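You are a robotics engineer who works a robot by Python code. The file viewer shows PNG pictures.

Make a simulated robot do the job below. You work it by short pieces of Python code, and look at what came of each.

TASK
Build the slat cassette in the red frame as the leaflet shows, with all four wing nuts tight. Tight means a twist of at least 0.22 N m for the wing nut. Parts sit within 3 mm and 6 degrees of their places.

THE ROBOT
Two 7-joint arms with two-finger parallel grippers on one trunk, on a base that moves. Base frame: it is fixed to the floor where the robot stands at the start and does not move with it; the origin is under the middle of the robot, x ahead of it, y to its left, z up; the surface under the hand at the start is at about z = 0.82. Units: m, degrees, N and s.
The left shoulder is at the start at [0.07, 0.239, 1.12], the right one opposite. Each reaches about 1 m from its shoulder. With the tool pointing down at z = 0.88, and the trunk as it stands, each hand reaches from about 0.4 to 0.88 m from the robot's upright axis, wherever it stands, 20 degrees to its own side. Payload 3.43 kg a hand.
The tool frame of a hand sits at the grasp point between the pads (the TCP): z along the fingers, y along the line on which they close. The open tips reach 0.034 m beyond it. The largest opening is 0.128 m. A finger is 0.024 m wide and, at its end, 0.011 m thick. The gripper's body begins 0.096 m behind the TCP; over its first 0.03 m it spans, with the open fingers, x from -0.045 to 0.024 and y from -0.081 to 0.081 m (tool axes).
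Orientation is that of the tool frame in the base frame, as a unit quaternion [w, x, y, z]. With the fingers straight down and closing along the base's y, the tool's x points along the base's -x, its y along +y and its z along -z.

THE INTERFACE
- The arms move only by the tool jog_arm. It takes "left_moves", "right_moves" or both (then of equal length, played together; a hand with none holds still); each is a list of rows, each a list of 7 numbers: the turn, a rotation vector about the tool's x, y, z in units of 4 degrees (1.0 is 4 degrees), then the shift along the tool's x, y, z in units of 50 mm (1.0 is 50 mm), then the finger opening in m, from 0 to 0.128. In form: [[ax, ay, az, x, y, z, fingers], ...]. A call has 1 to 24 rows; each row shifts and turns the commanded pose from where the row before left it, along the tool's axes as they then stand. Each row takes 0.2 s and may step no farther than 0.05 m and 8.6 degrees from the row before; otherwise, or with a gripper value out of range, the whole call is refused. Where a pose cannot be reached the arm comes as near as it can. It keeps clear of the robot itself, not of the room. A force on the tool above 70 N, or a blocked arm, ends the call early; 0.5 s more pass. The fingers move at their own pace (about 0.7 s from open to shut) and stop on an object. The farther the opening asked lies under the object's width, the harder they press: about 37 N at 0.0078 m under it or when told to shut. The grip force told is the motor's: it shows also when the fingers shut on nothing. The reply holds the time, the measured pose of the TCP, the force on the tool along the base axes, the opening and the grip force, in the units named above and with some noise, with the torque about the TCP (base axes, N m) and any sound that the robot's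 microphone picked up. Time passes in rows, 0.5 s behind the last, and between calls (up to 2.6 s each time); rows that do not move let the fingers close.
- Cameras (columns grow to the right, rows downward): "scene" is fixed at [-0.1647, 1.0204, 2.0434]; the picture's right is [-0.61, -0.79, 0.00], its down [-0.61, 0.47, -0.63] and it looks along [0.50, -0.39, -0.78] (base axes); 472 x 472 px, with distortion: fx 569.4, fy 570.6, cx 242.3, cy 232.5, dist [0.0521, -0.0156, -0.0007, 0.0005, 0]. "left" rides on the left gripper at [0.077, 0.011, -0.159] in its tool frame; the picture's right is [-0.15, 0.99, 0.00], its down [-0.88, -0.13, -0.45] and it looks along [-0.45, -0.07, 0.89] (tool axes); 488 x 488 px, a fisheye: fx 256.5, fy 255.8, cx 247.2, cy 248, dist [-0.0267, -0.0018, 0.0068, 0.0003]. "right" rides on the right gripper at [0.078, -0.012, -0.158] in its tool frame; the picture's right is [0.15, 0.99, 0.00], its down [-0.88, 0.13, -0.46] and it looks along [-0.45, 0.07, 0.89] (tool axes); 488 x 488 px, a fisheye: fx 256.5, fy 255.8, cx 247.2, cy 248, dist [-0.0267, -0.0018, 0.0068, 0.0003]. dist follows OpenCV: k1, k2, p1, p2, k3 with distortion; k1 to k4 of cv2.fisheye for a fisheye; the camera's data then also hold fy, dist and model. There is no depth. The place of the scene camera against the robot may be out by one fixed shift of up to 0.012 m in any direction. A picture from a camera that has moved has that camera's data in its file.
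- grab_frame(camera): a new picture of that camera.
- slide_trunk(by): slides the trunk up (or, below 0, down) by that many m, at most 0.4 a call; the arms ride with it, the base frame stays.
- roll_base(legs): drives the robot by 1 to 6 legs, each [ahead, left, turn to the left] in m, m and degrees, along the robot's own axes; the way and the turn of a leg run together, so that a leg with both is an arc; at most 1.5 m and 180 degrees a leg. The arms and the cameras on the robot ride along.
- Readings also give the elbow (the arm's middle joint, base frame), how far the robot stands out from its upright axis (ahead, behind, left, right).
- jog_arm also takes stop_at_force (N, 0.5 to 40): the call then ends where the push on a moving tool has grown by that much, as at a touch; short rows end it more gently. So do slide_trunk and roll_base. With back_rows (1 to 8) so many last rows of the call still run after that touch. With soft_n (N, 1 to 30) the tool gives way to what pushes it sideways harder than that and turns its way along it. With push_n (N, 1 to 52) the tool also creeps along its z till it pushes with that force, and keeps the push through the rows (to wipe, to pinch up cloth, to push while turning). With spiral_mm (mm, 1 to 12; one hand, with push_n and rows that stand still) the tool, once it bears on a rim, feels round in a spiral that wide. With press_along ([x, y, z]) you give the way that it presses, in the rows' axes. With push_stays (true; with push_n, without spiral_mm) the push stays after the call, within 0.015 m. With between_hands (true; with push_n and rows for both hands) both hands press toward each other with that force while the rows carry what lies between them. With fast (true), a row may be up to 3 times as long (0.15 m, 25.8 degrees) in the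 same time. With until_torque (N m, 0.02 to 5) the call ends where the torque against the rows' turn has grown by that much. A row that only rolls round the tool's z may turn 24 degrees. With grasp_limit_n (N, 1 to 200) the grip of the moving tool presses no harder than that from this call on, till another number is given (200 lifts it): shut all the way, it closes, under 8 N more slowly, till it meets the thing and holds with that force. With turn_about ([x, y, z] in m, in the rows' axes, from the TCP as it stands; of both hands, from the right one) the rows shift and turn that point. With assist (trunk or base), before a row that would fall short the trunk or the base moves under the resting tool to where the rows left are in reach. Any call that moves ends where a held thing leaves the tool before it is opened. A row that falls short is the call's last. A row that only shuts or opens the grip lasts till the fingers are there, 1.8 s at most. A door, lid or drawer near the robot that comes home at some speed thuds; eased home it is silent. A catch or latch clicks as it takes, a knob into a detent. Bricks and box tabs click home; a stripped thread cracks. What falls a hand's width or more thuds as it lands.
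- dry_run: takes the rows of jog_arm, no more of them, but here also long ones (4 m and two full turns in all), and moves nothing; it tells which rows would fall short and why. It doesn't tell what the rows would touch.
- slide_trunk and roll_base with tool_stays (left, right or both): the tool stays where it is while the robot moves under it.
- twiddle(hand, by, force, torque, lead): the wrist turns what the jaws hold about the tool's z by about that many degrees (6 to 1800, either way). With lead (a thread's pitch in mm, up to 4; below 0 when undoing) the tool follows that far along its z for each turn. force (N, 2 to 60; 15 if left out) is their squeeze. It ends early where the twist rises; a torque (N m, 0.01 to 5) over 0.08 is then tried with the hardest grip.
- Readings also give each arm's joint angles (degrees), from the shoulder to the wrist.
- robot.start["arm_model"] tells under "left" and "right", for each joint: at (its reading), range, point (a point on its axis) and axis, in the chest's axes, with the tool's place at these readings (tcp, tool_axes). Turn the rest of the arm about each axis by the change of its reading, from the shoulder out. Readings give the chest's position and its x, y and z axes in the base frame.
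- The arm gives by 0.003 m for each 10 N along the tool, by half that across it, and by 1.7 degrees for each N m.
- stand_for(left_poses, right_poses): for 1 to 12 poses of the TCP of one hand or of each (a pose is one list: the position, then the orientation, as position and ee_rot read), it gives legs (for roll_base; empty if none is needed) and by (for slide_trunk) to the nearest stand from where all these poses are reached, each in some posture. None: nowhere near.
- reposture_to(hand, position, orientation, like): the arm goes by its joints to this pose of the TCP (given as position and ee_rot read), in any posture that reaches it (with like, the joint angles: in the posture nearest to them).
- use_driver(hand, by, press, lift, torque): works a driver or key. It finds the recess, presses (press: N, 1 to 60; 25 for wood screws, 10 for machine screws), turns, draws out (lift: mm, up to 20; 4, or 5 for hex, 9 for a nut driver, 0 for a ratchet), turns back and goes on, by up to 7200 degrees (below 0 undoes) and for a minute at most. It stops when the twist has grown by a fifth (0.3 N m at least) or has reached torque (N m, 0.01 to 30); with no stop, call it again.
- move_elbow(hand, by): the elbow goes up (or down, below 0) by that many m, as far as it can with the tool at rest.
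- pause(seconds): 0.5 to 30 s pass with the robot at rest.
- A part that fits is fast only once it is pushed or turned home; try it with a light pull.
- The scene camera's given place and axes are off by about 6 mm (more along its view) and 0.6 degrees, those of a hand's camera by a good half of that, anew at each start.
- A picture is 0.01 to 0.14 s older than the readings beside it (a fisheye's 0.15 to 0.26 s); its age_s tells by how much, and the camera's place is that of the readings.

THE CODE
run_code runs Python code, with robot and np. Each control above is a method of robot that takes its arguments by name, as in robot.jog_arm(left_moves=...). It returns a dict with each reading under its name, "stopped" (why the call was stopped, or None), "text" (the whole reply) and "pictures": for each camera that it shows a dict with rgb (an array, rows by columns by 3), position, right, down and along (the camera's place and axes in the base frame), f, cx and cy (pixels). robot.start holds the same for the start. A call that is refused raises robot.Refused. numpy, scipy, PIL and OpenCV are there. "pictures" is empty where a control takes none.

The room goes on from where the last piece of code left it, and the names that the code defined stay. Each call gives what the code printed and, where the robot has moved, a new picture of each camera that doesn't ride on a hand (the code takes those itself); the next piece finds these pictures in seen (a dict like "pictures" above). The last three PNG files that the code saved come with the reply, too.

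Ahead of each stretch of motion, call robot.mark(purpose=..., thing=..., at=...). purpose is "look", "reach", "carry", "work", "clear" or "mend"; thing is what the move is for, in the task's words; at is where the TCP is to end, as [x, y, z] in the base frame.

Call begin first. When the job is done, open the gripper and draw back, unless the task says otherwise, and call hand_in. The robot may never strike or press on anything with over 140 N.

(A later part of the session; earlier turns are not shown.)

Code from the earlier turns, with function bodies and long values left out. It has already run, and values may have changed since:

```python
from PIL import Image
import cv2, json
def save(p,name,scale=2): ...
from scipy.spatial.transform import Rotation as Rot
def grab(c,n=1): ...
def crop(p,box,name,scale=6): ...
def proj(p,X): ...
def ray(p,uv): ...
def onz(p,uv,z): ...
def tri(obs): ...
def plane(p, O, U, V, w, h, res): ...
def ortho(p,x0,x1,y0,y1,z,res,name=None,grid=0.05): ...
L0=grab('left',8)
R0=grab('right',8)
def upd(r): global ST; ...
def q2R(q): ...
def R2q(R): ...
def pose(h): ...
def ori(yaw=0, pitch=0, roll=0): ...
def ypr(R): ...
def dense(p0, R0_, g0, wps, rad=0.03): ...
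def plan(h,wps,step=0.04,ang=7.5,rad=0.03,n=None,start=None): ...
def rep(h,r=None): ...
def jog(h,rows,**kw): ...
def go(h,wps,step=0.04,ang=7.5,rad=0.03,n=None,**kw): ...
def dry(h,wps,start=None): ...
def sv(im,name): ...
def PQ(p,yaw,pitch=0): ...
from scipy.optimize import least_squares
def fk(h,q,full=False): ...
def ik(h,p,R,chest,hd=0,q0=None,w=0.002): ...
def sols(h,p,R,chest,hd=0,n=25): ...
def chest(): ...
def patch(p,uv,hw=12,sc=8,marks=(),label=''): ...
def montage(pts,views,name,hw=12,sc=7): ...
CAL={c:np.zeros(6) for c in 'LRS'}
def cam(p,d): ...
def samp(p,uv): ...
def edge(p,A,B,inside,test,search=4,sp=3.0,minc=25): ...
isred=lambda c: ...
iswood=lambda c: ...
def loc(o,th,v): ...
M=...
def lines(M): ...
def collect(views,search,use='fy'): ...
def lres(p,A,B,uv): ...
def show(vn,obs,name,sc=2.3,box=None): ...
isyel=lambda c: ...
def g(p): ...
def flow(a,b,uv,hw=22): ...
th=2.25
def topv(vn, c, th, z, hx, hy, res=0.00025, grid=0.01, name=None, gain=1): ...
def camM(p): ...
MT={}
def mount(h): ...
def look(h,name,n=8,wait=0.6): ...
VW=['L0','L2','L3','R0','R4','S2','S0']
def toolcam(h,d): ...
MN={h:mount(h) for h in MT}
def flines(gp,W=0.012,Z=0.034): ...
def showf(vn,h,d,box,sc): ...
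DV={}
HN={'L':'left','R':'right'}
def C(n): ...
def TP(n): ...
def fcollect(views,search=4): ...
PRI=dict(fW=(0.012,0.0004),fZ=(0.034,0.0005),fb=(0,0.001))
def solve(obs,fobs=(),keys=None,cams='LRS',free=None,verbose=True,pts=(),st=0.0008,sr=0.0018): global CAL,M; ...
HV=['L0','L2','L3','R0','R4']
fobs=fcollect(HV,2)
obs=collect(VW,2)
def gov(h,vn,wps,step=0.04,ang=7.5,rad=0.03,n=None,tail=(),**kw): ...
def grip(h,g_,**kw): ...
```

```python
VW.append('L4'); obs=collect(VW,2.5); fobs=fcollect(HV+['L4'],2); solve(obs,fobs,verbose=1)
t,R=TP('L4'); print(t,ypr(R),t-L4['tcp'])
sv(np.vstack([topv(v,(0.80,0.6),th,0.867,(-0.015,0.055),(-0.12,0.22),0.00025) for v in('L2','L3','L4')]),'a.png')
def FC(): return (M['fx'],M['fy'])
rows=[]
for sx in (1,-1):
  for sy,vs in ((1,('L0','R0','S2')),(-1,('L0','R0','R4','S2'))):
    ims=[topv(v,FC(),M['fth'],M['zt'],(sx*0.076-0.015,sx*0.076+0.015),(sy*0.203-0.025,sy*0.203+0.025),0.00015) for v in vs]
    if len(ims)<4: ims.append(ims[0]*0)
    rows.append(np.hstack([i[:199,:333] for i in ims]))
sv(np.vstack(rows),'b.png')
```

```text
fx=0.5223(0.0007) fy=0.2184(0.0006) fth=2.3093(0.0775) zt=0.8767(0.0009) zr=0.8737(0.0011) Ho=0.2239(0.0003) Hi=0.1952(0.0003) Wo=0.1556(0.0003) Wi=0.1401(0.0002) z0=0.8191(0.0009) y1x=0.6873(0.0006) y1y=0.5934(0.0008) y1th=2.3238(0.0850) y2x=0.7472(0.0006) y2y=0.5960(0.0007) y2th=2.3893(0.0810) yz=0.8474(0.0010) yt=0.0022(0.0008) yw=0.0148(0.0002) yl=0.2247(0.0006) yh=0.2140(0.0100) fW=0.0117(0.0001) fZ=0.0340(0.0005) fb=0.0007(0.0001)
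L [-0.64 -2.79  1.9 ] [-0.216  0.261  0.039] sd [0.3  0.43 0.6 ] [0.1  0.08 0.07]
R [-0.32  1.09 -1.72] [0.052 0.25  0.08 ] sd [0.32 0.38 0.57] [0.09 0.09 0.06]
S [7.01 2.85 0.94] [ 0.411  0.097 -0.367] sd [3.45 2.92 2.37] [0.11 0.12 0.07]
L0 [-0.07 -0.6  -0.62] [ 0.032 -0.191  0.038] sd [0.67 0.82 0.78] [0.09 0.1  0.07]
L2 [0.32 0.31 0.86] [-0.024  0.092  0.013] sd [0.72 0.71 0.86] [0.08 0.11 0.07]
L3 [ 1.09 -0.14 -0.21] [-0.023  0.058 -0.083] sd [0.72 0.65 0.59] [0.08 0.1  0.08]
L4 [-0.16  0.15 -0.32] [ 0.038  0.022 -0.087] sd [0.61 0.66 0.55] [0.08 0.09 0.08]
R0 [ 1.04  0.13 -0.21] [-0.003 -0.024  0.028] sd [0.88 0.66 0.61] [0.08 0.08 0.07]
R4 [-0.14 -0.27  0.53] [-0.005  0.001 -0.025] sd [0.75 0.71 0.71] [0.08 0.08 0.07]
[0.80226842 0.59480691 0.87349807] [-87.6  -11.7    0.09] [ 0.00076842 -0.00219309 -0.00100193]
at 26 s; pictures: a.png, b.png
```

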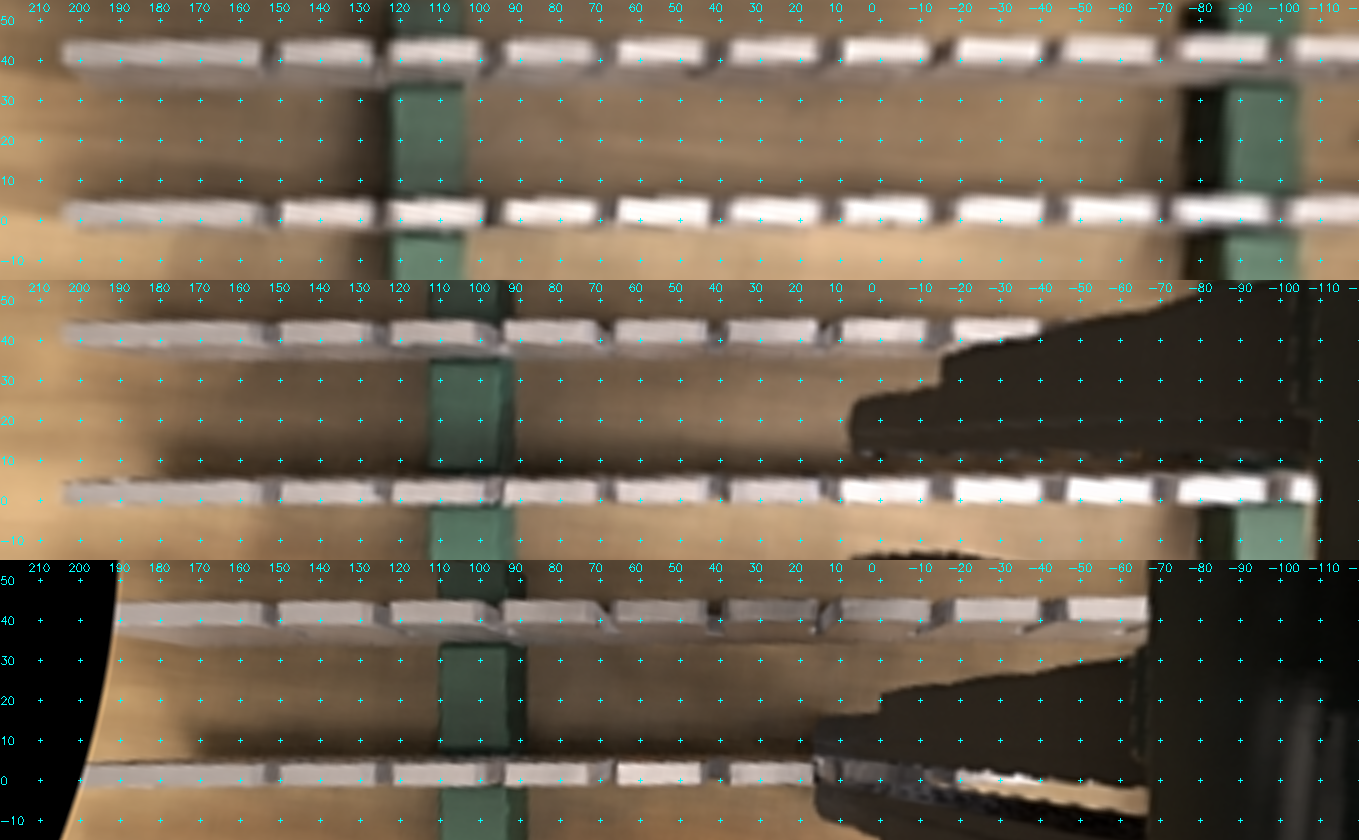

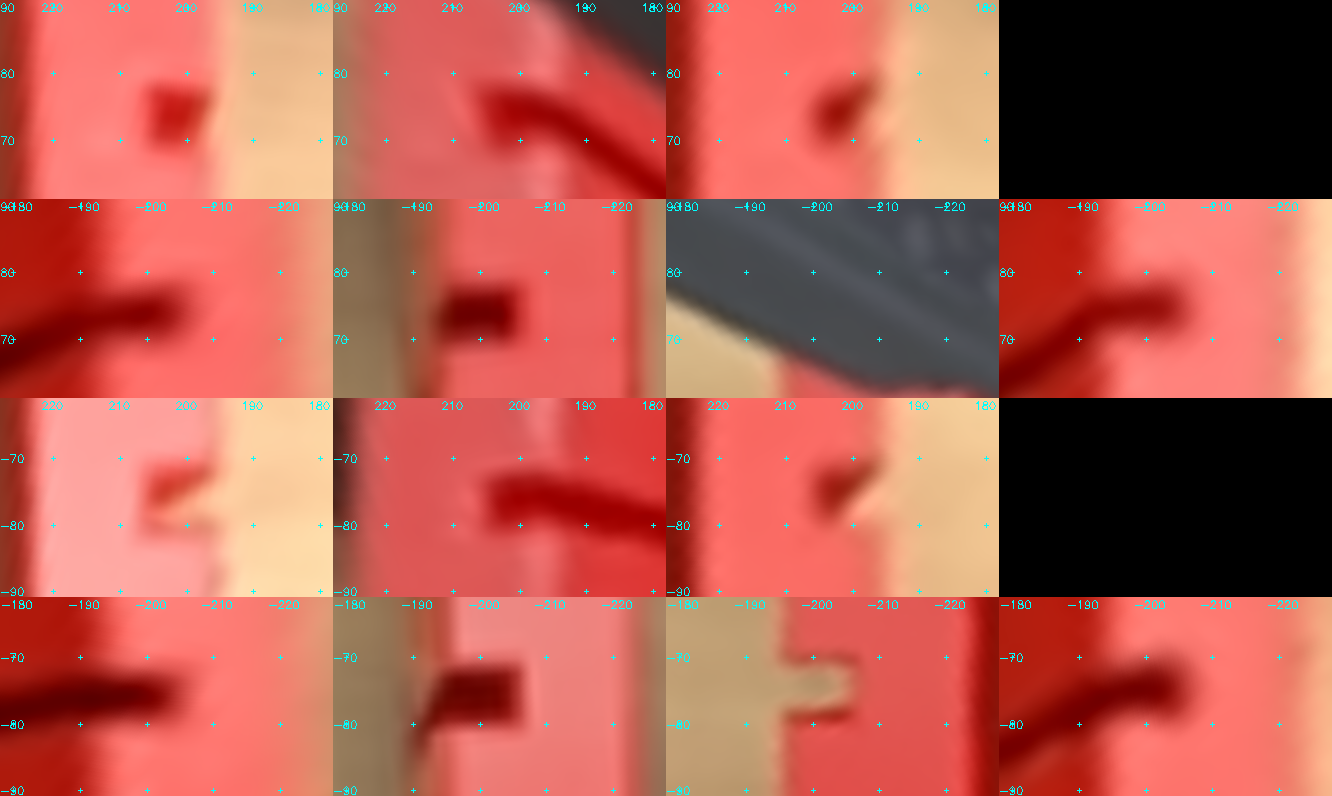

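```python
def Rz(a): return Rot.from_euler('z',a,degrees=True)
def inhand(vn,pp,Rp):
    t,R=TP(vn); return R.inv().apply(np.array(pp)-t),R.inv()*Rp
def toolfor(IH,pp,Rp):
    R=Rp*IH[1].inv(); return np.array(pp)-R.apply(IH[0]),R
def FW(x,y,z): return loc(FC(),M['fth'],[x,y,z])
IH=inhand('L4',loc((0.80,0.6),th,[0.002,-0.0015,0.867]),Rz(2.3)); print(IH[0],np.degrees(IH[1].as_rotvec()))
t,R=TP('L4'); pt,Rt=toolfor(IH,FW(0.0745,0,0.94),Rz(M['fth'])); print(pt,ypr(Rt))
robot.mark(purpose='carry',thing='comb bar',at=[round(float(v),4) for v in pt-[0,0,0.063]])
rows=plan('left',[(t+[0,0,0.03],R)],step=0.015,start=(t,R))+plan('left',[(t+[0,0,0.105],R),([0.64,0.53,0.985],R),(pt+[0,0.02,0.035],Rt),(pt,Rt)],step=0.04,rad=0.06,start=(t+[0,0,0.03],R))
print(len(rows)); jog('left',rows)
look('left','L5',wait=1.0); look('right','R5',wait=0); S4=grab('scene',6); save(L5,'a.png',2.2); save(R5,'b.png',2.2)
```

```text
[ 2.38162007e-03 -6.42763853e-05  7.12930692e-03] [121.05554585 121.24575742  12.5022521 ]
[0.59697679 0.21758616 0.94649807] [-87.59 -11.7    0.09]
18
left t 29.6 p [0.595  0.2181 0.948 ] ypr [-8.755e+01 -1.194e+01  1.000e-02] F [-0.8, -0.3, -2.8] T [-0.02, 0.02, -0.01] gap 0.0059 gf 37.2 | stop: None
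    ["left joints allow a turn about the tool's z of: [170.0, -190.0]"]
L5 tcp [0.5949 0.2178 0.9479] ypr [-8.765e+01 -1.184e+01  5.000e-02] F [0.1, 0.9, -3.2] T [-0.03, 0.04, 0.02] gap 0.0059
R5 tcp [ 0.5686 -0.1724  1.019 ] ypr [10.11  0.11 -0.04] F [0.6, -0.1, -0.4] T [0.02, 0.0, -0.06] gap 0.128
at 31 s; pictures: scene, a.png, b.png
```

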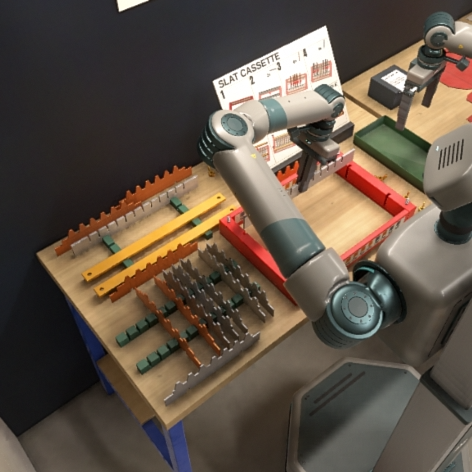

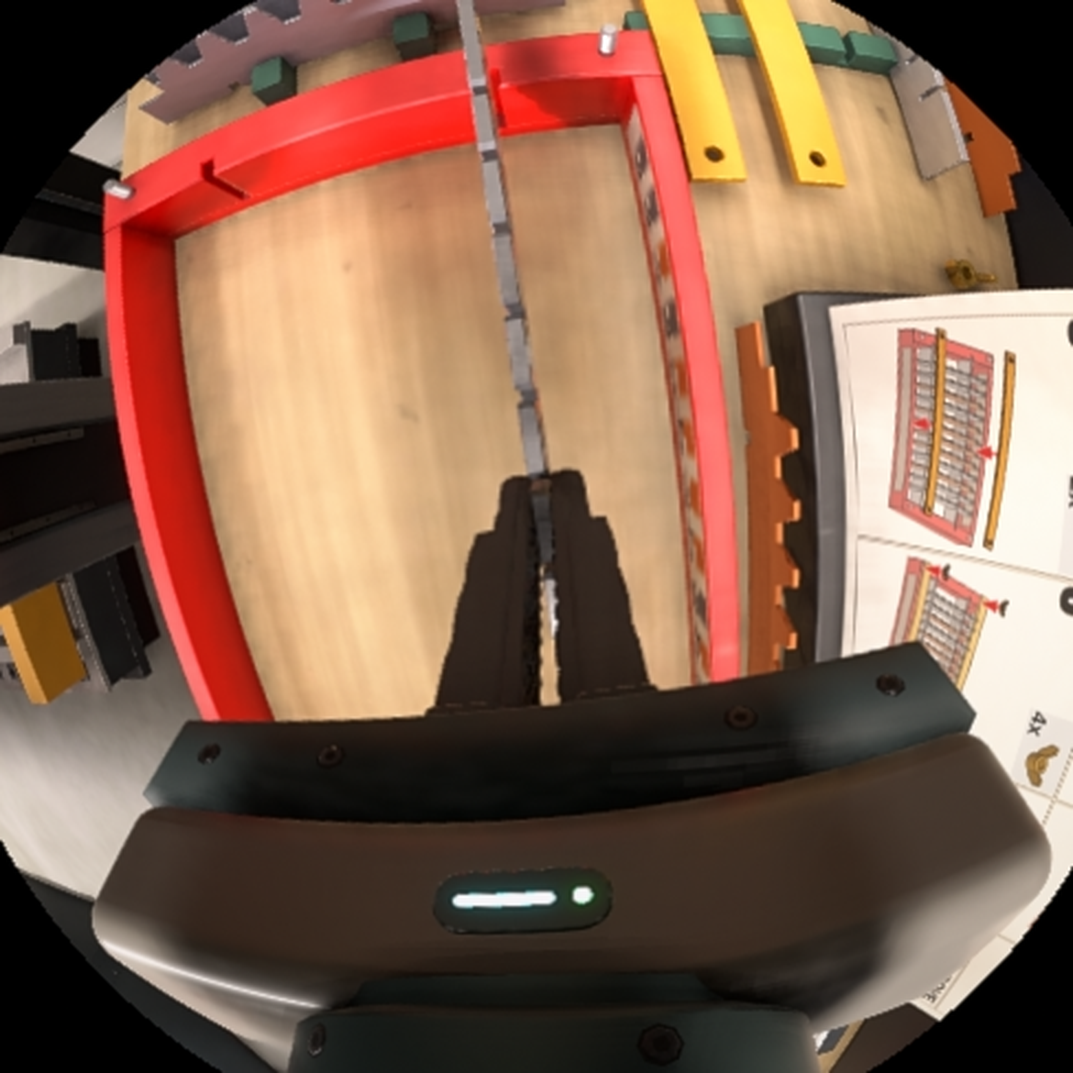

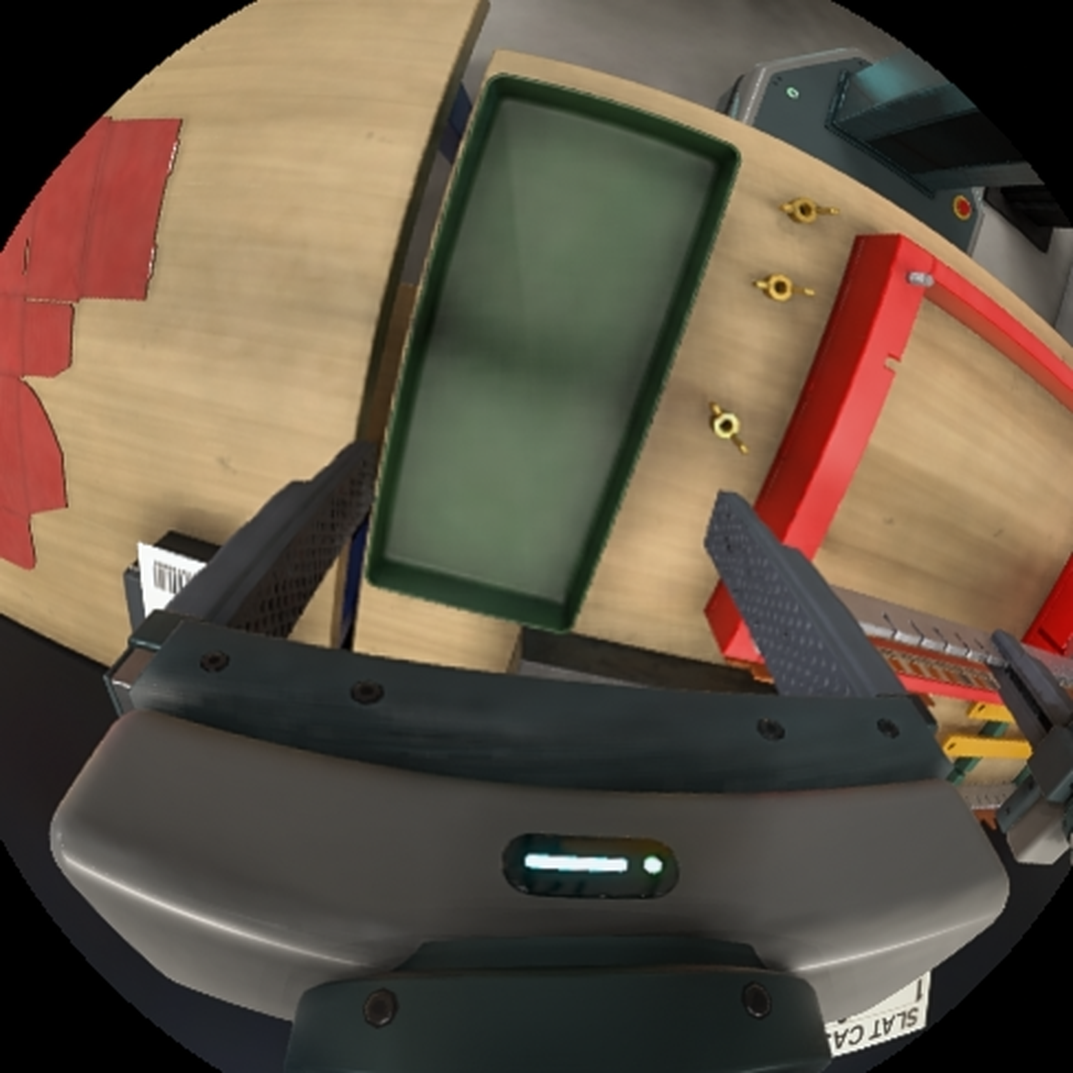

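```python
VW.append('L5'); HV+=['L4','L5']
obs=collect(VW,3); fobs=fcollect(HV,2); solve(obs,fobs,verbose=False); obs=collect(VW,2); solve(obs,fobs,verbose=2)
def FL(p): 
    v=loc((0,0),-M['fth'],np.array(p)-[M['fx'],M['fy'],0]); return v
def where(vn,IH):
    t,R=TP(vn); pp=t+R.apply(IH[0]); Rp=R*IH[1]
    print(vn,'tool',np.round(t,4),ypr(R),'vs reading',np.round((t-globals()[vn]['tcp'])*1e3,1),'| part in frame (mm)',np.round(FL(pp)*1e3,1),'rot xyz',np.round(np.degrees((Rz(-M['fth'])*Rp).as_rotvec()),2)); return pp,Rp
IH=inhand('L4',loc((0.80,0.6),th,[0.002,-0.0015,0.867]),Rz(2.3)); pp,Rp=where('L5',IH)
a=topv('L4',(0.80,0.6),th,0.867,(-0.012,0.014),(-0.02,0.21),0.0002)
b=topv('L5',pp[:2],M['fth'],pp[2],(-0.014,0.012),(-0.02,0.21),0.0002)
sv(np.vstack([a,b]),'a.png')
topv('L5',FC(),M['fth'],M['zt'],(-0.165,0.165),(0.15,0.24),0.00025,name='b.png')
show('L5',obs,'c.png')
```

```text
fx=0.5224(0.0006) fy=0.2183(0.0005) fth=2.3287(0.0719) zt=0.8767(0.0008) zr=0.8745(0.0009) Ho=0.2240(0.0003) Hi=0.1951(0.0003) Wo=0.1554(0.0003) Wi=0.1401(0.0002) z0=0.8195(0.0008) y1x=0.6874(0.0006) y1y=0.5936(0.0007) y1th=2.2988(0.0804) y2x=0.7471(0.0006) y2y=0.5961(0.0007) y2th=2.3608(0.0788) yz=0.8485(0.0009) yt=0.0037(0.0011) yw=0.0146(0.0002) yl=0.2237(0.0005) yh=0.2140(0.0100) fW=0.0117(0.0001) fZ=0.0340(0.0005) fb=0.0007(0.0001)
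L [-0.56 -2.84  1.92] [-0.229  0.24   0.059] sd [0.26 0.37 0.57] [0.08 0.07 0.06]
R [-0.35  0.99 -1.74] [0.024 0.256 0.073] sd [0.32 0.38 0.55] [0.09 0.08 0.06]
S [5.71 2.38 1.05] [ 0.406  0.135 -0.361] sd [3.34 2.8  2.39] [0.1  0.12 0.06]
L0 [-0.24 -0.5  -1.19] [ 0.019 -0.143  0.016] sd [0.69 0.75 0.86] [0.08 0.09 0.06]
L2 [0.27 0.35 1.59] [-0.038  0.09   0.002] sd [0.7  0.73 0.96] [0.08 0.1  0.07]
L3 [ 0.84 -0.05 -0.15] [-0.031  0.05  -0.087] sd [0.69 0.65 0.6 ] [0.08 0.09 0.08]
L4 [-0.46  0.24 -0.38] [ 0.044  0.003 -0.096] sd [0.63 0.68 0.55] [0.08 0.09 0.08]
L5 [ 0.9  -2.04  0.14] [ 0.062 -0.092  0.017] sd [0.72 0.81 0.53] [0.1  0.09 0.07]
R0 [ 0.94 -0.03 -0.46] [-0.031 -0.028  0.045] sd [0.87 0.64 0.64] [0.08 0.08 0.07]
R4 [-0.33 -0.28  0.33] [-0.006  0.008 -0.003] sd [0.78 0.69 0.66] [0.08 0.08 0.07]
L0 eo-1:0.35 ei-1b:0.04 ei-1:-0.29 ro-1b:-0.00 ri-1:0.10 y2s-1b:-1.35 eo1b:-0.41 eo1:0.36 ei1:-0.06 ro1:-0.07 ri1b:0.04 y1s1:-0.05 y2s1:0.03 far-1:-0.04 far1:-0.05 []
L2 y1s-1:0.07 y2s-1:-0.00 eo1b:0.09 eo1:0.13 ei1:-0.30 y1s1b:-0.22 y1e1:0.02 y2s1b:0.13 y2e1:-0.02 tip-1:-0.02 far-1:-0.01 far1:0.17 []
L3 y1s-1:-0.03 y2s-1:-0.03 eo1b:-0.24 eo1:0.19 y1e1:0.01 y2e1:0.00 tip-1:0.08 far-1:0.07 end1:-0.10 []
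L4 y1s-1:0.04 y2s-1:-0.01 eo1b:-0.27 eo1:0.21 y1e1:0.08 y2e1:-0.06 tip-1:-0.96 far-1:0.02 end-1:0.01 []
L5 ro-1:0.01 ri-1b:-0.11 y1e-1b:-0.15 y2e-1b:0.03 eo1:-0.06 ei1b:-0.17 ei1:0.51 ro1:-0.07 ri1b:0.07 y1s1:0.04 y2s1:0.12 far-1:-0.05 []
R0 eo-1:0.11 ei-1b:-0.27 ei-1:0.34 ro-1b:0.07 ri-1:0.00 eo1:-0.29 ei1b:-0.22 ei1:0.45 ro1:0.00 ri1b:-0.05 y1s1:-0.02 y2s1:-0.01 tip-1:-0.13 far-1:-0.05 tip1:0.00 far1:0.06 []
R4 eo-1b:0.23 eo-1:-0.25 ei-1:-0.01 ro-1:0.07 ri-1b:-0.07 ei1b:-0.15 ei1:0.32 ro1:-0.02 ri1b:0.01 y1s1:0.00 y2s1:0.09 tip-1:0.48 far-1:-0.01 tip1:-0.01 far1:-0.05 []
S0 eo-1:-0.02 ei-1b:0.11 ei-1:-0.16 ro-1b:-0.47 ri-1:0.23 eo1b:-0.06 eo1:0.19 ei1:-0.07 ro1:-0.45 ri1b:0.13 y1s1:-0.01 y2s1:-0.01 []
S2 eo-1:-0.00 ei-1b:0.11 ei-1:-0.20 ro-1b:-1.20 ri-1:0.41 eo1b:-0.07 eo1:0.20 ei1:-0.04 ro1:-0.00 ri1b:0.15 y1s1:-0.01 y2s1:-0.03 []
L5 tool [0.5959 0.2182 0.9472] [-8.771e+01 -1.186e+01 -3.000e-02] vs reading [ 1.   0.4 -0.7] | part in frame (mm) [7.370e+01 7.000e-01 9.407e+02] rot xyz [ 0.15  0.1  -0.12]
at 31 s; pictures: a.png, b.png, c.png
```

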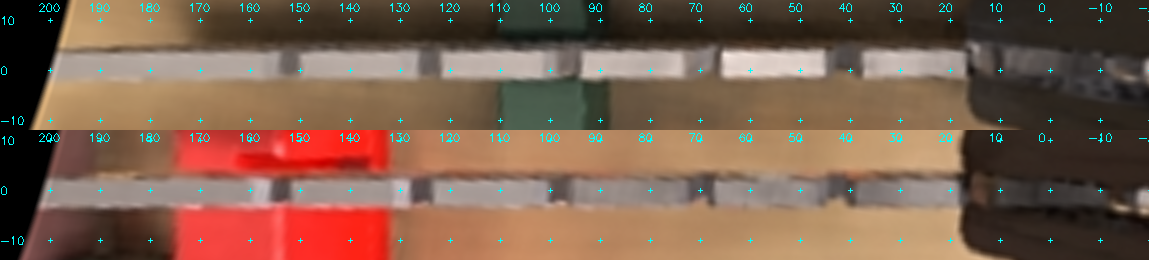

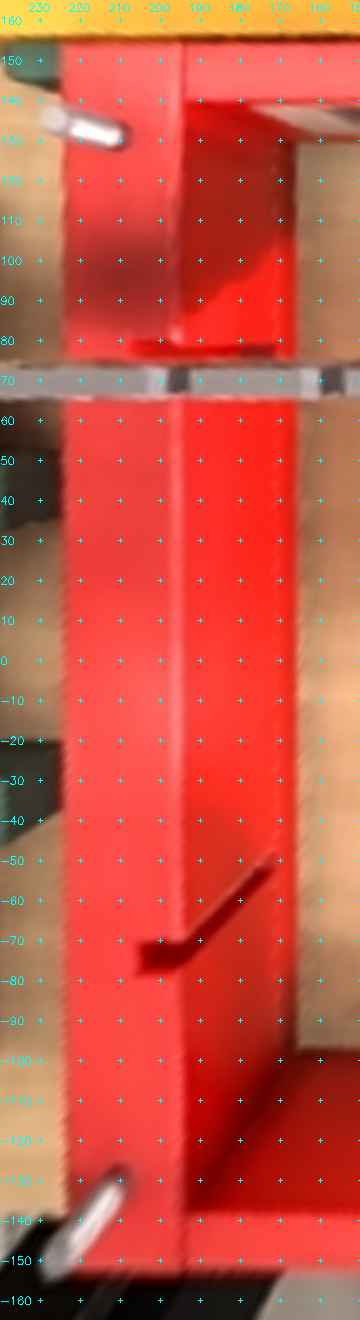

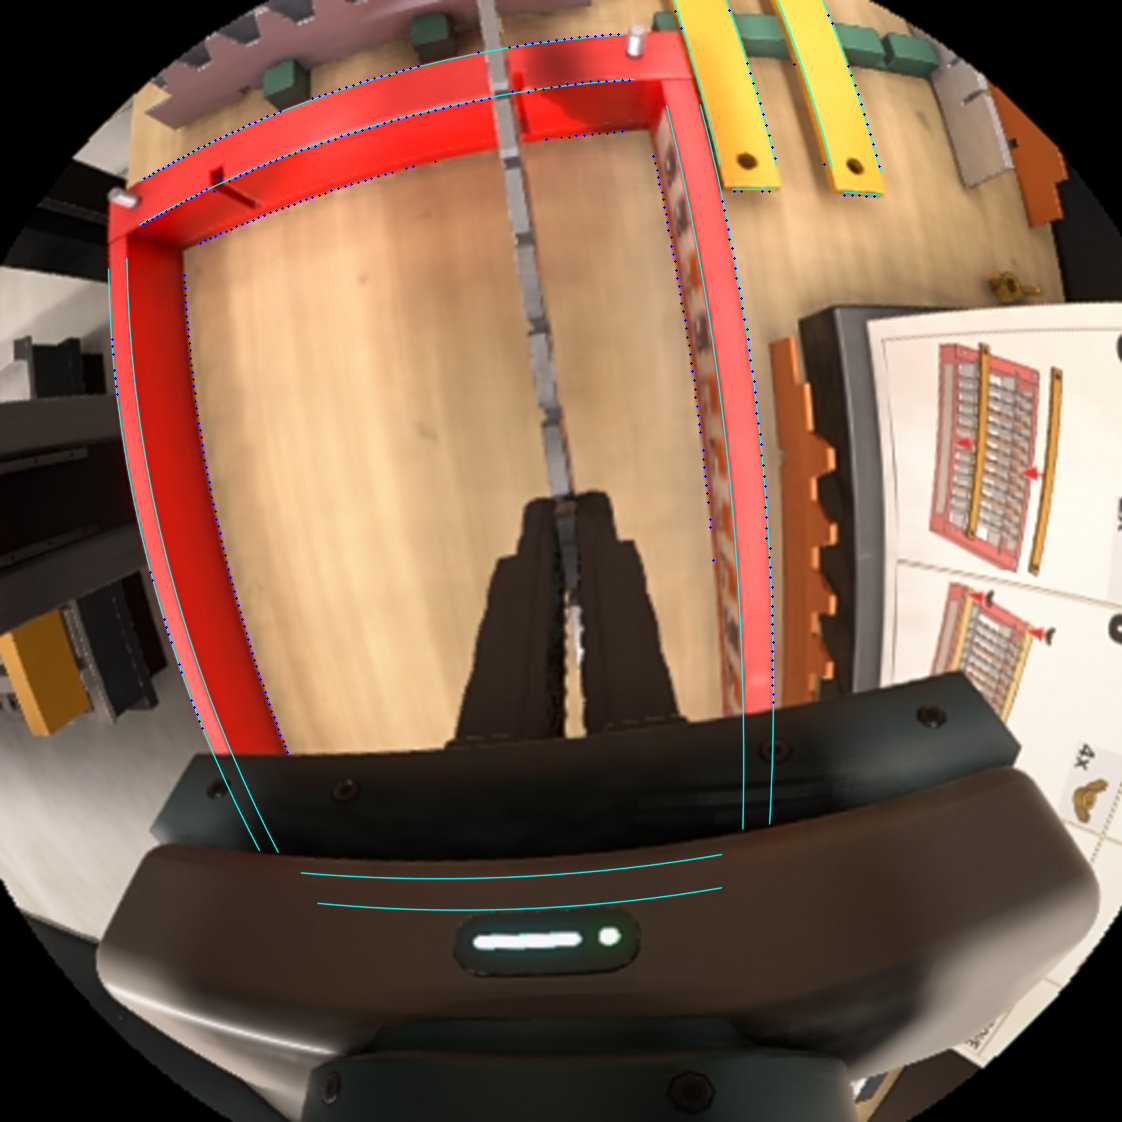

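```python
np.set_printoptions(suppress=True,linewidth=200)
def refine(vn,use='fy',verbose=False,extra=None):
    for s in (3,2):
        o=collect([vn],s,use)+(extra(vn,s) if extra else []); solve(o,keys=[],cams='',free=[vn],verbose=verbose and s==2,st=0.0012,sr=0.002)
    return o
pt,Rt=toolfor(IH,FW(0.075,0,0.925),Rz(M['fth']))
gov('left','L5',[(pt,Rt)],step=0.008,stop_at_force=4)
look('left','L6',wait=0.6); refine('L6',verbose=2); pp,Rp=where('L6',IH)
a=topv('L6',FC(),M['fth'],M['zt'],(0.055,0.095),(0.14,0.235),0.0001,0.005)
b=topv('L6',FC(),M['fth'],pp[2],(0.06,0.09),(0.0,0.21),0.0002,0.005)
sv(a,'a.png');sv(b,'b.png'); S4=grab('scene',8); crop(S4,(300,130,380,200),'c.png',12)
```

```text
left t 32.6 p [0.5956 0.2178 0.9313] ypr [-87.55 -12.02   0.1 ] F [0.3, 1.0, -1.9] T [-0.04, -0.01, -0.02] gap 0.0059 gf 37.7 | stop: None
    ["left joints allow a turn about the tool's z of: [170.0, -190.0]"]
L6 tcp [0.5957 0.2179 0.9314] ypr [-87.63 -11.87   0.12] F [-0.2, -0.5, -2.8] T [-0.01, 0.01, -0.01] gap 0.0059

L6 [ 0.65 -1.03  0.34] [ 0.032 -0.171  0.008] sd [0.37 0.42 0.23] [0.07 0.06 0.05]
L6 tool [0.5968 0.2191 0.9311] [-87.73 -11.85  -0.04] vs reading [ 1.1  1.2 -0.3] | part in frame (mm) [ 74.6   1.5 924.6] rot xyz [ 0.14  0.11 -0.14]
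at 33 s; pictures: scene, a.png, b.png, c.png
```

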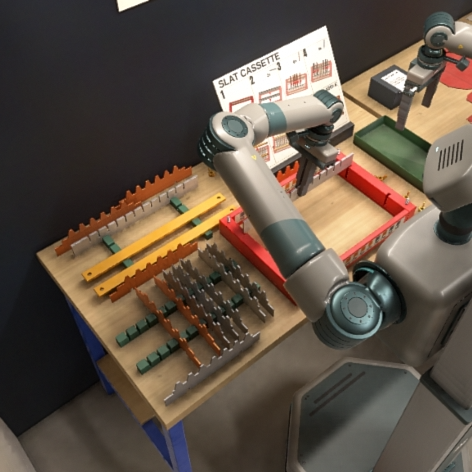

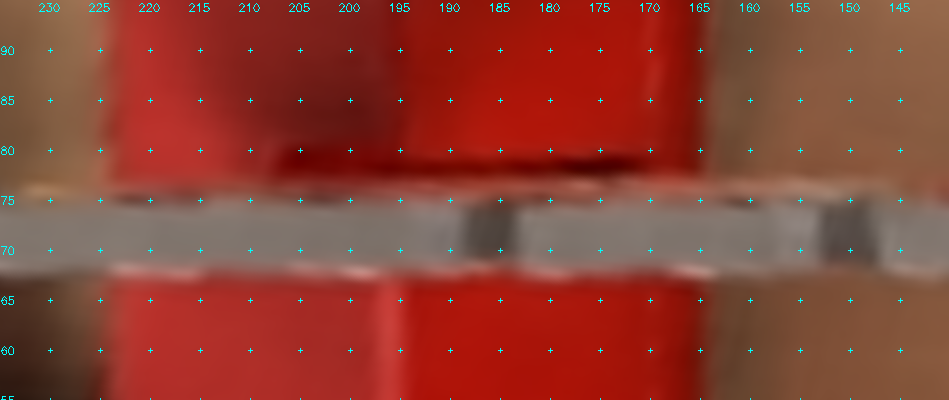

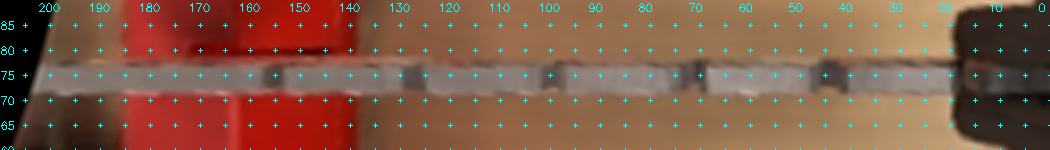

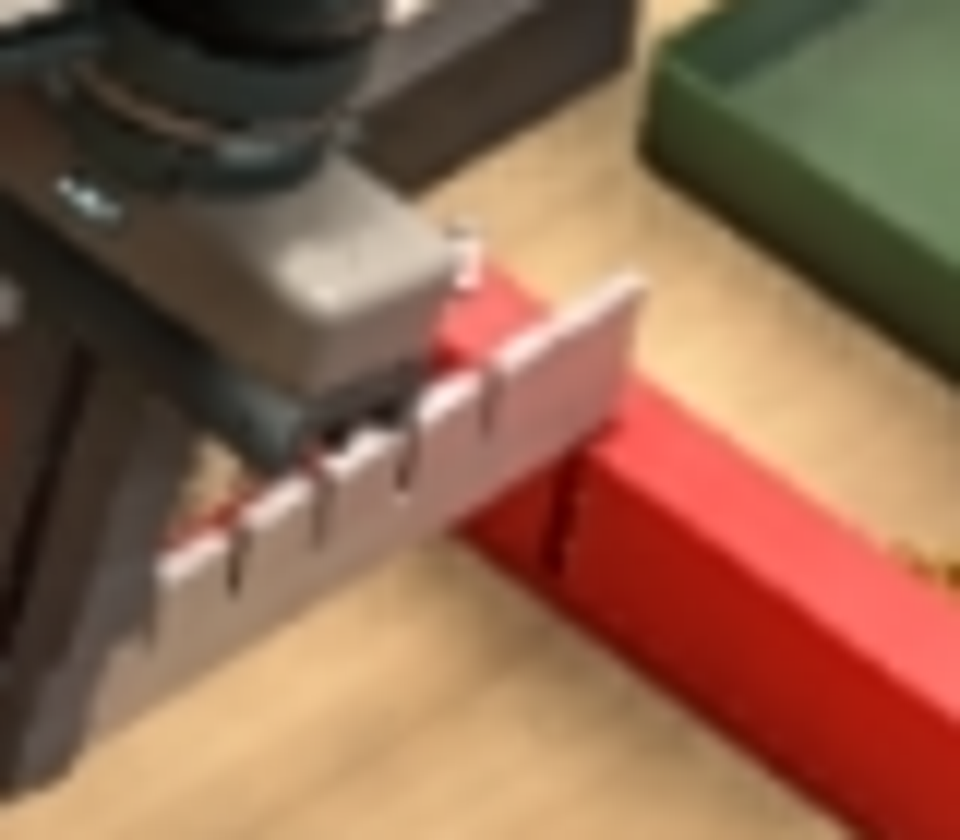

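```python
robot.mark(purpose='carry',thing='comb bar',at=[0.597,0.218,0.883])
t,R=TP('L6')
p1,Rt=toolfor(IH,FW(0.075,0,0.924),Rz(M['fth'])); p2=p1-[0,0,0.052]
rows=plan('left',[(p1,Rt)],start=(t,R))+plan('left',[(p2,Rt)],step=0.005,start=(p1,Rt))
jog('left',rows,stop_at_force=6)
look('left','L7',wait=0.5); refine('L7'); pp,Rp=where('L7',IH)
S4=grab('scene',8); crop(S4,(300,130,380,200),'c.png',10); save(L7,'a.png',2)
```

```text
left t 35.1 p [0.5959 0.2158 0.9155] ypr [-87.51 -11.1    0.49] F [-0.9, -0.3, -2.7] T [-0.03, 0.0, 0.03] gap 0.006 gf 36.7 | stop: stopped in row 7 (left hand): the force on the tool changed by as much as was asked; the commanded pose now lies on the row's line, as far along as the tool got
    ["left joints allow a turn about the tool's z of: [170.0, -190.0]", "stopped in row 7 (left hand): the force on the tool changed by as much as was asked; the commanded pose now lies on the row's line, as far along as the tool got"]
L7 tcp [0.5962 0.2156 0.916 ] ypr [-87.69 -11.73   0.11] F [0.1, -0.3, -2.1] T [-0.01, -0.05, 0.01] gap 0.006
L7 tool [0.5969 0.2172 0.9153] [-87.66 -11.54   0.36] vs reading [ 0.7  1.6 -0.7] | part in frame (mm) [ 74.8  -0.4 908.7] rot xyz [-0.18 -0.28 -0.15]
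at 36 s; pictures: scene, c.png, a.png
```

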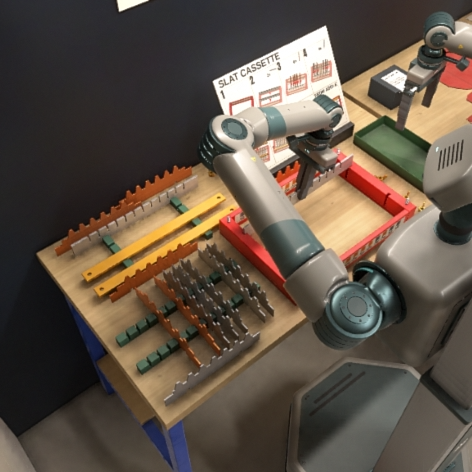

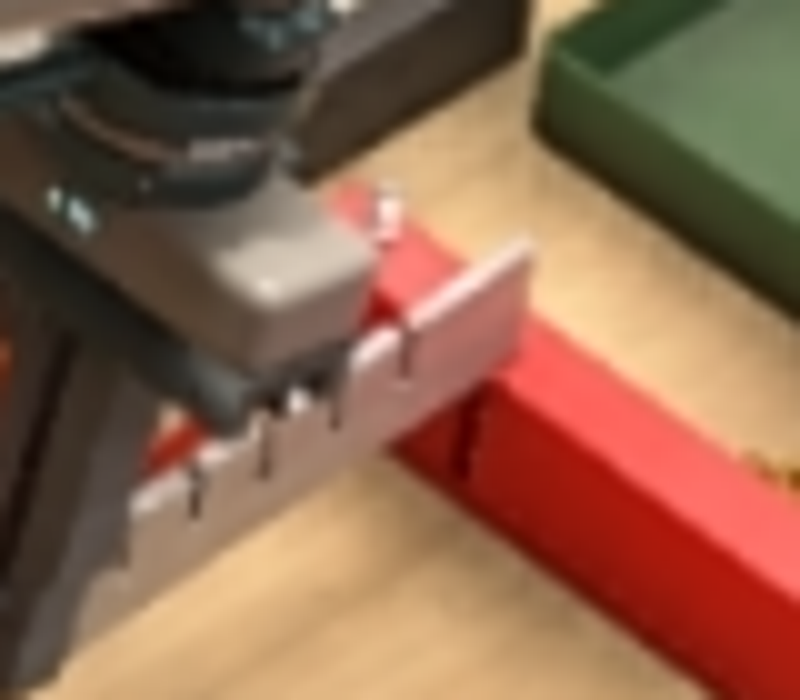

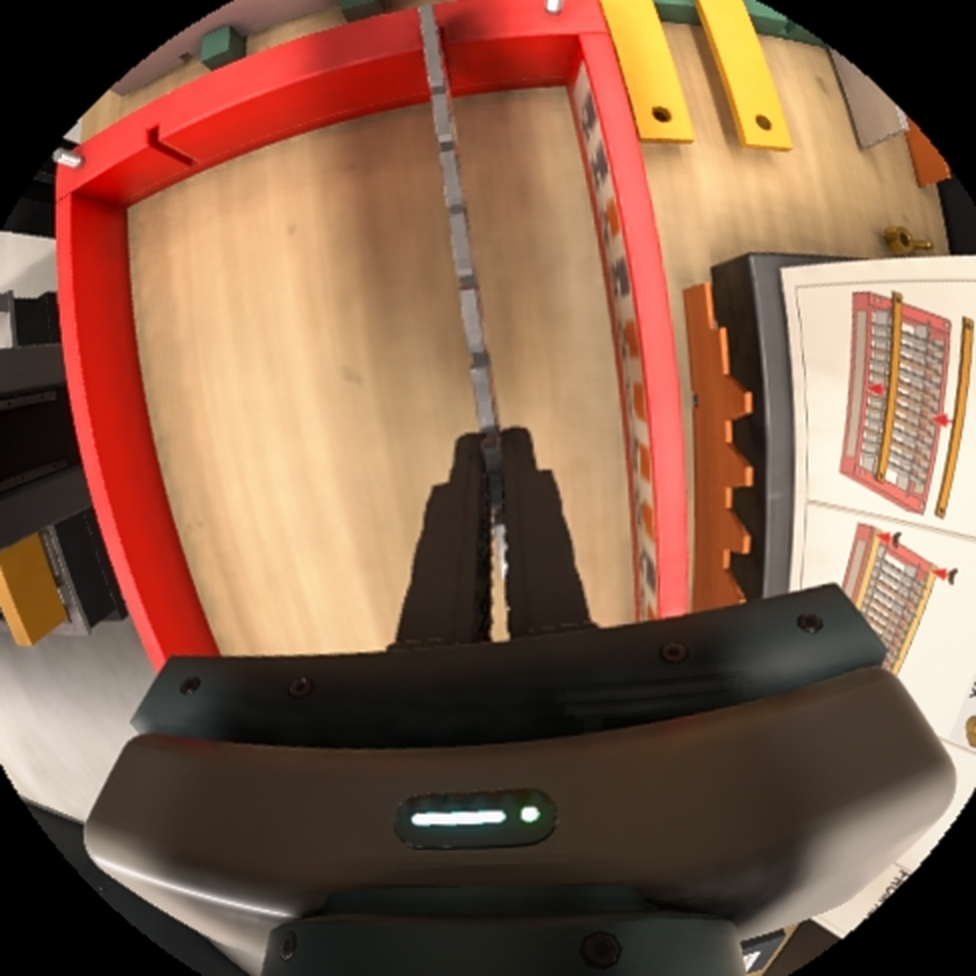

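```python
def onx(p,uv,xl):
    d=ray(p,uv); n=loc((0,0),M['fth'],[1,0,0]); t=((FW(xl,0,0)-p['position'])@n)/(d@n); return FL(p['position']+d*t[:,None])
def sidev(vn,xl,hy,hz,res=0.0002,grid=0.005):
    p=C(vn); im=np.clip(plane(p,FW(xl,hy[1],hz[1]),loc((0,0),M['fth'],[0,-1,0]),[0,0,-1],hy[1]-hy[0],hz[1]-hz[0],res),0,255).astype(np.uint8).copy()
    ys=np.arange(np.ceil(hy[0]/grid),hy[1]/grid)*grid; zs=np.arange(np.ceil(hz[0]/grid),hz[1]/grid)*grid
    for i,y in enumerate(ys):
        cc=int(round((hy[1]-y)/res))
        if grid/res>=36 or i%2==0: cv2.putText(im,'%d'%round(y*1e3),(cc-12,11),0,0.36,(0,255,255),1)
        for z in zs: cv2.drawMarker(im,(cc,int(round((hz[1]-z)/res))),(0,255,255),cv2.MARKER_CROSS,4,1)
    for z in zs: cv2.putText(im,'%d'%round(z*1e3),(0,int(round((hz[1]-z)/res))+4),0,0.36,(0,255,255),1)
    return im
sv(np.vstack([sidev('S4',0.072,(-0.235,-0.02),(0.82,0.935),0.00017)]),'a.png')
sv(np.vstack([topv('L7',FC(),M['fth'],z,(0.062,0.088),(0.0,0.22),0.00017,0.005) for z in(0.895,0.90,0.905,0.91)]),'b.png')
R6=grab('right',8); crop(R6,(340,230,488,340),'c.png',8)
```

```text
at 36 s; pictures: a.png, b.png, c.png
```

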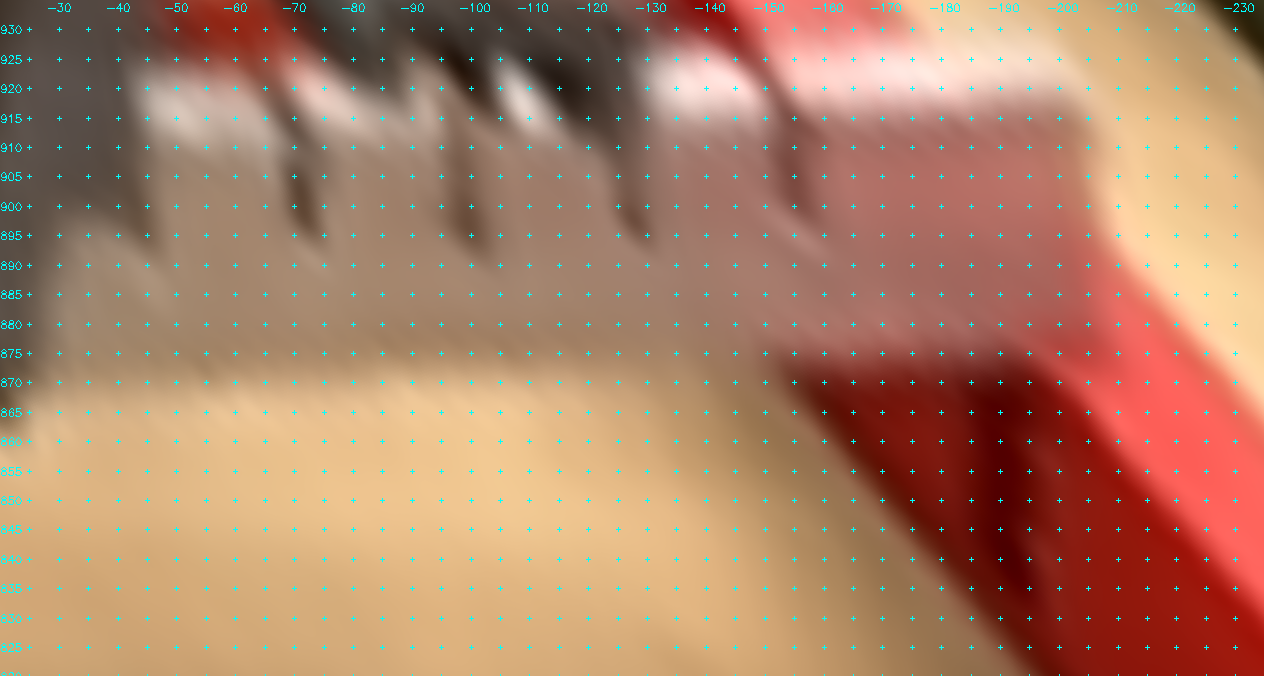

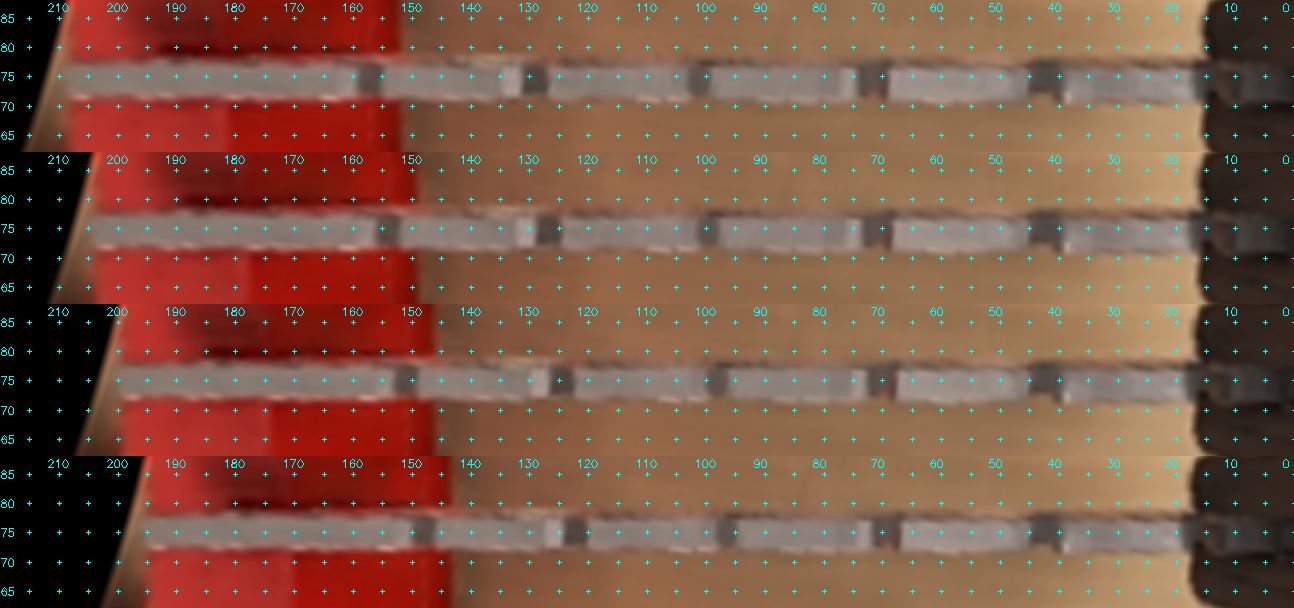

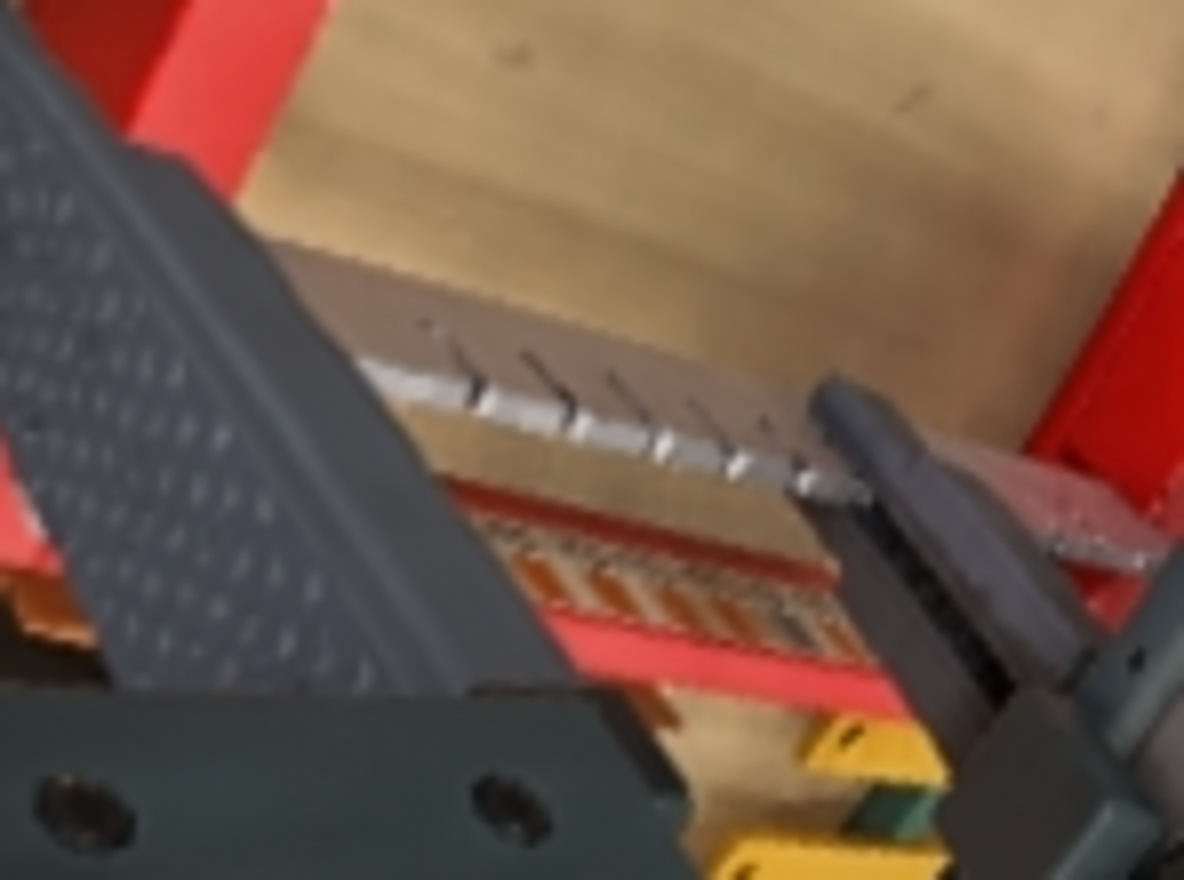

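```python
def Rf(rx=0,ry=0,rz=0): return Rz(M['fth'])*Rot.from_rotvec(np.radians([rx,ry,rz]))
IH=inhand('L7',FW(0.0748,-0.0005,0.9078),Rf(-2.6,-0.1,-0.15))
robot.mark(purpose='mend',thing='comb bar',at=[0.597,0.22,0.883])
t,R=TP('L7')
p1,R1_=toolfor(IH,FW(0.075,0.0018,0.9083),Rf(-2.6,0,0))
p2,R2_=toolfor(IH,FW(0.075,0.0008,0.899),Rf(0,0,0))
rows=plan('left',[(p1,R1_)],start=(t,R),n=2)+[[0]*7]+plan('left',[(p2,R2_)],step=0.002,start=(p1,R1_))
jog('left',rows,stop_at_force=2.2)
look('left','L8',wait=0.5); refine('L8'); pp,Rp=where('L8',IH)
S4=grab('scene',8); sv(sidev('S4',0.072,(-0.235,-0.02),(0.82,0.935),0.0002),'a.png')
sv(np.vstack([topv('L8',FC(),M['fth'],z,(0.062,0.088),(0.0,0.22),0.00017,0.005) for z in(pp[2],)]),'b.png')
```

```text
left t 37.3 p [0.5957 0.2186 0.9149] ypr [-87.63 -11.69   0.08] F [0.6, -1.2, -3.4] T [-0.21, -0.02, -0.1] gap 0.006 gf 37.0 | stop: stopped in row 6 (left hand): the force on the tool changed by as much as was asked; the commanded pose now lies on the row's line, as far along as the tool got
    ["left joints allow a turn about the tool's z of: [170.0, -190.0]", "stopped in row 6 (left hand): the force on the tool changed by as much as was asked; the commanded pose now lies on the row's line, as far along as the tool got"]
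L8 tcp [0.5967 0.2171 0.9152] ypr [-87.48 -12.22   0.11] F [0.8, -3.0, -2.6] T [-0.08, -0.1, -0.24] gap 0.006
L8 tool [0.5972 0.2189 0.9158] [-87.67 -11.95  -0.07] vs reading [0.5 1.8 0.6] | part in frame (mm) [ 75.1   1.2 908.4] rot xyz [-2.19  0.32 -0.06]
at 38 s; pictures: scene, a.png, b.png
```

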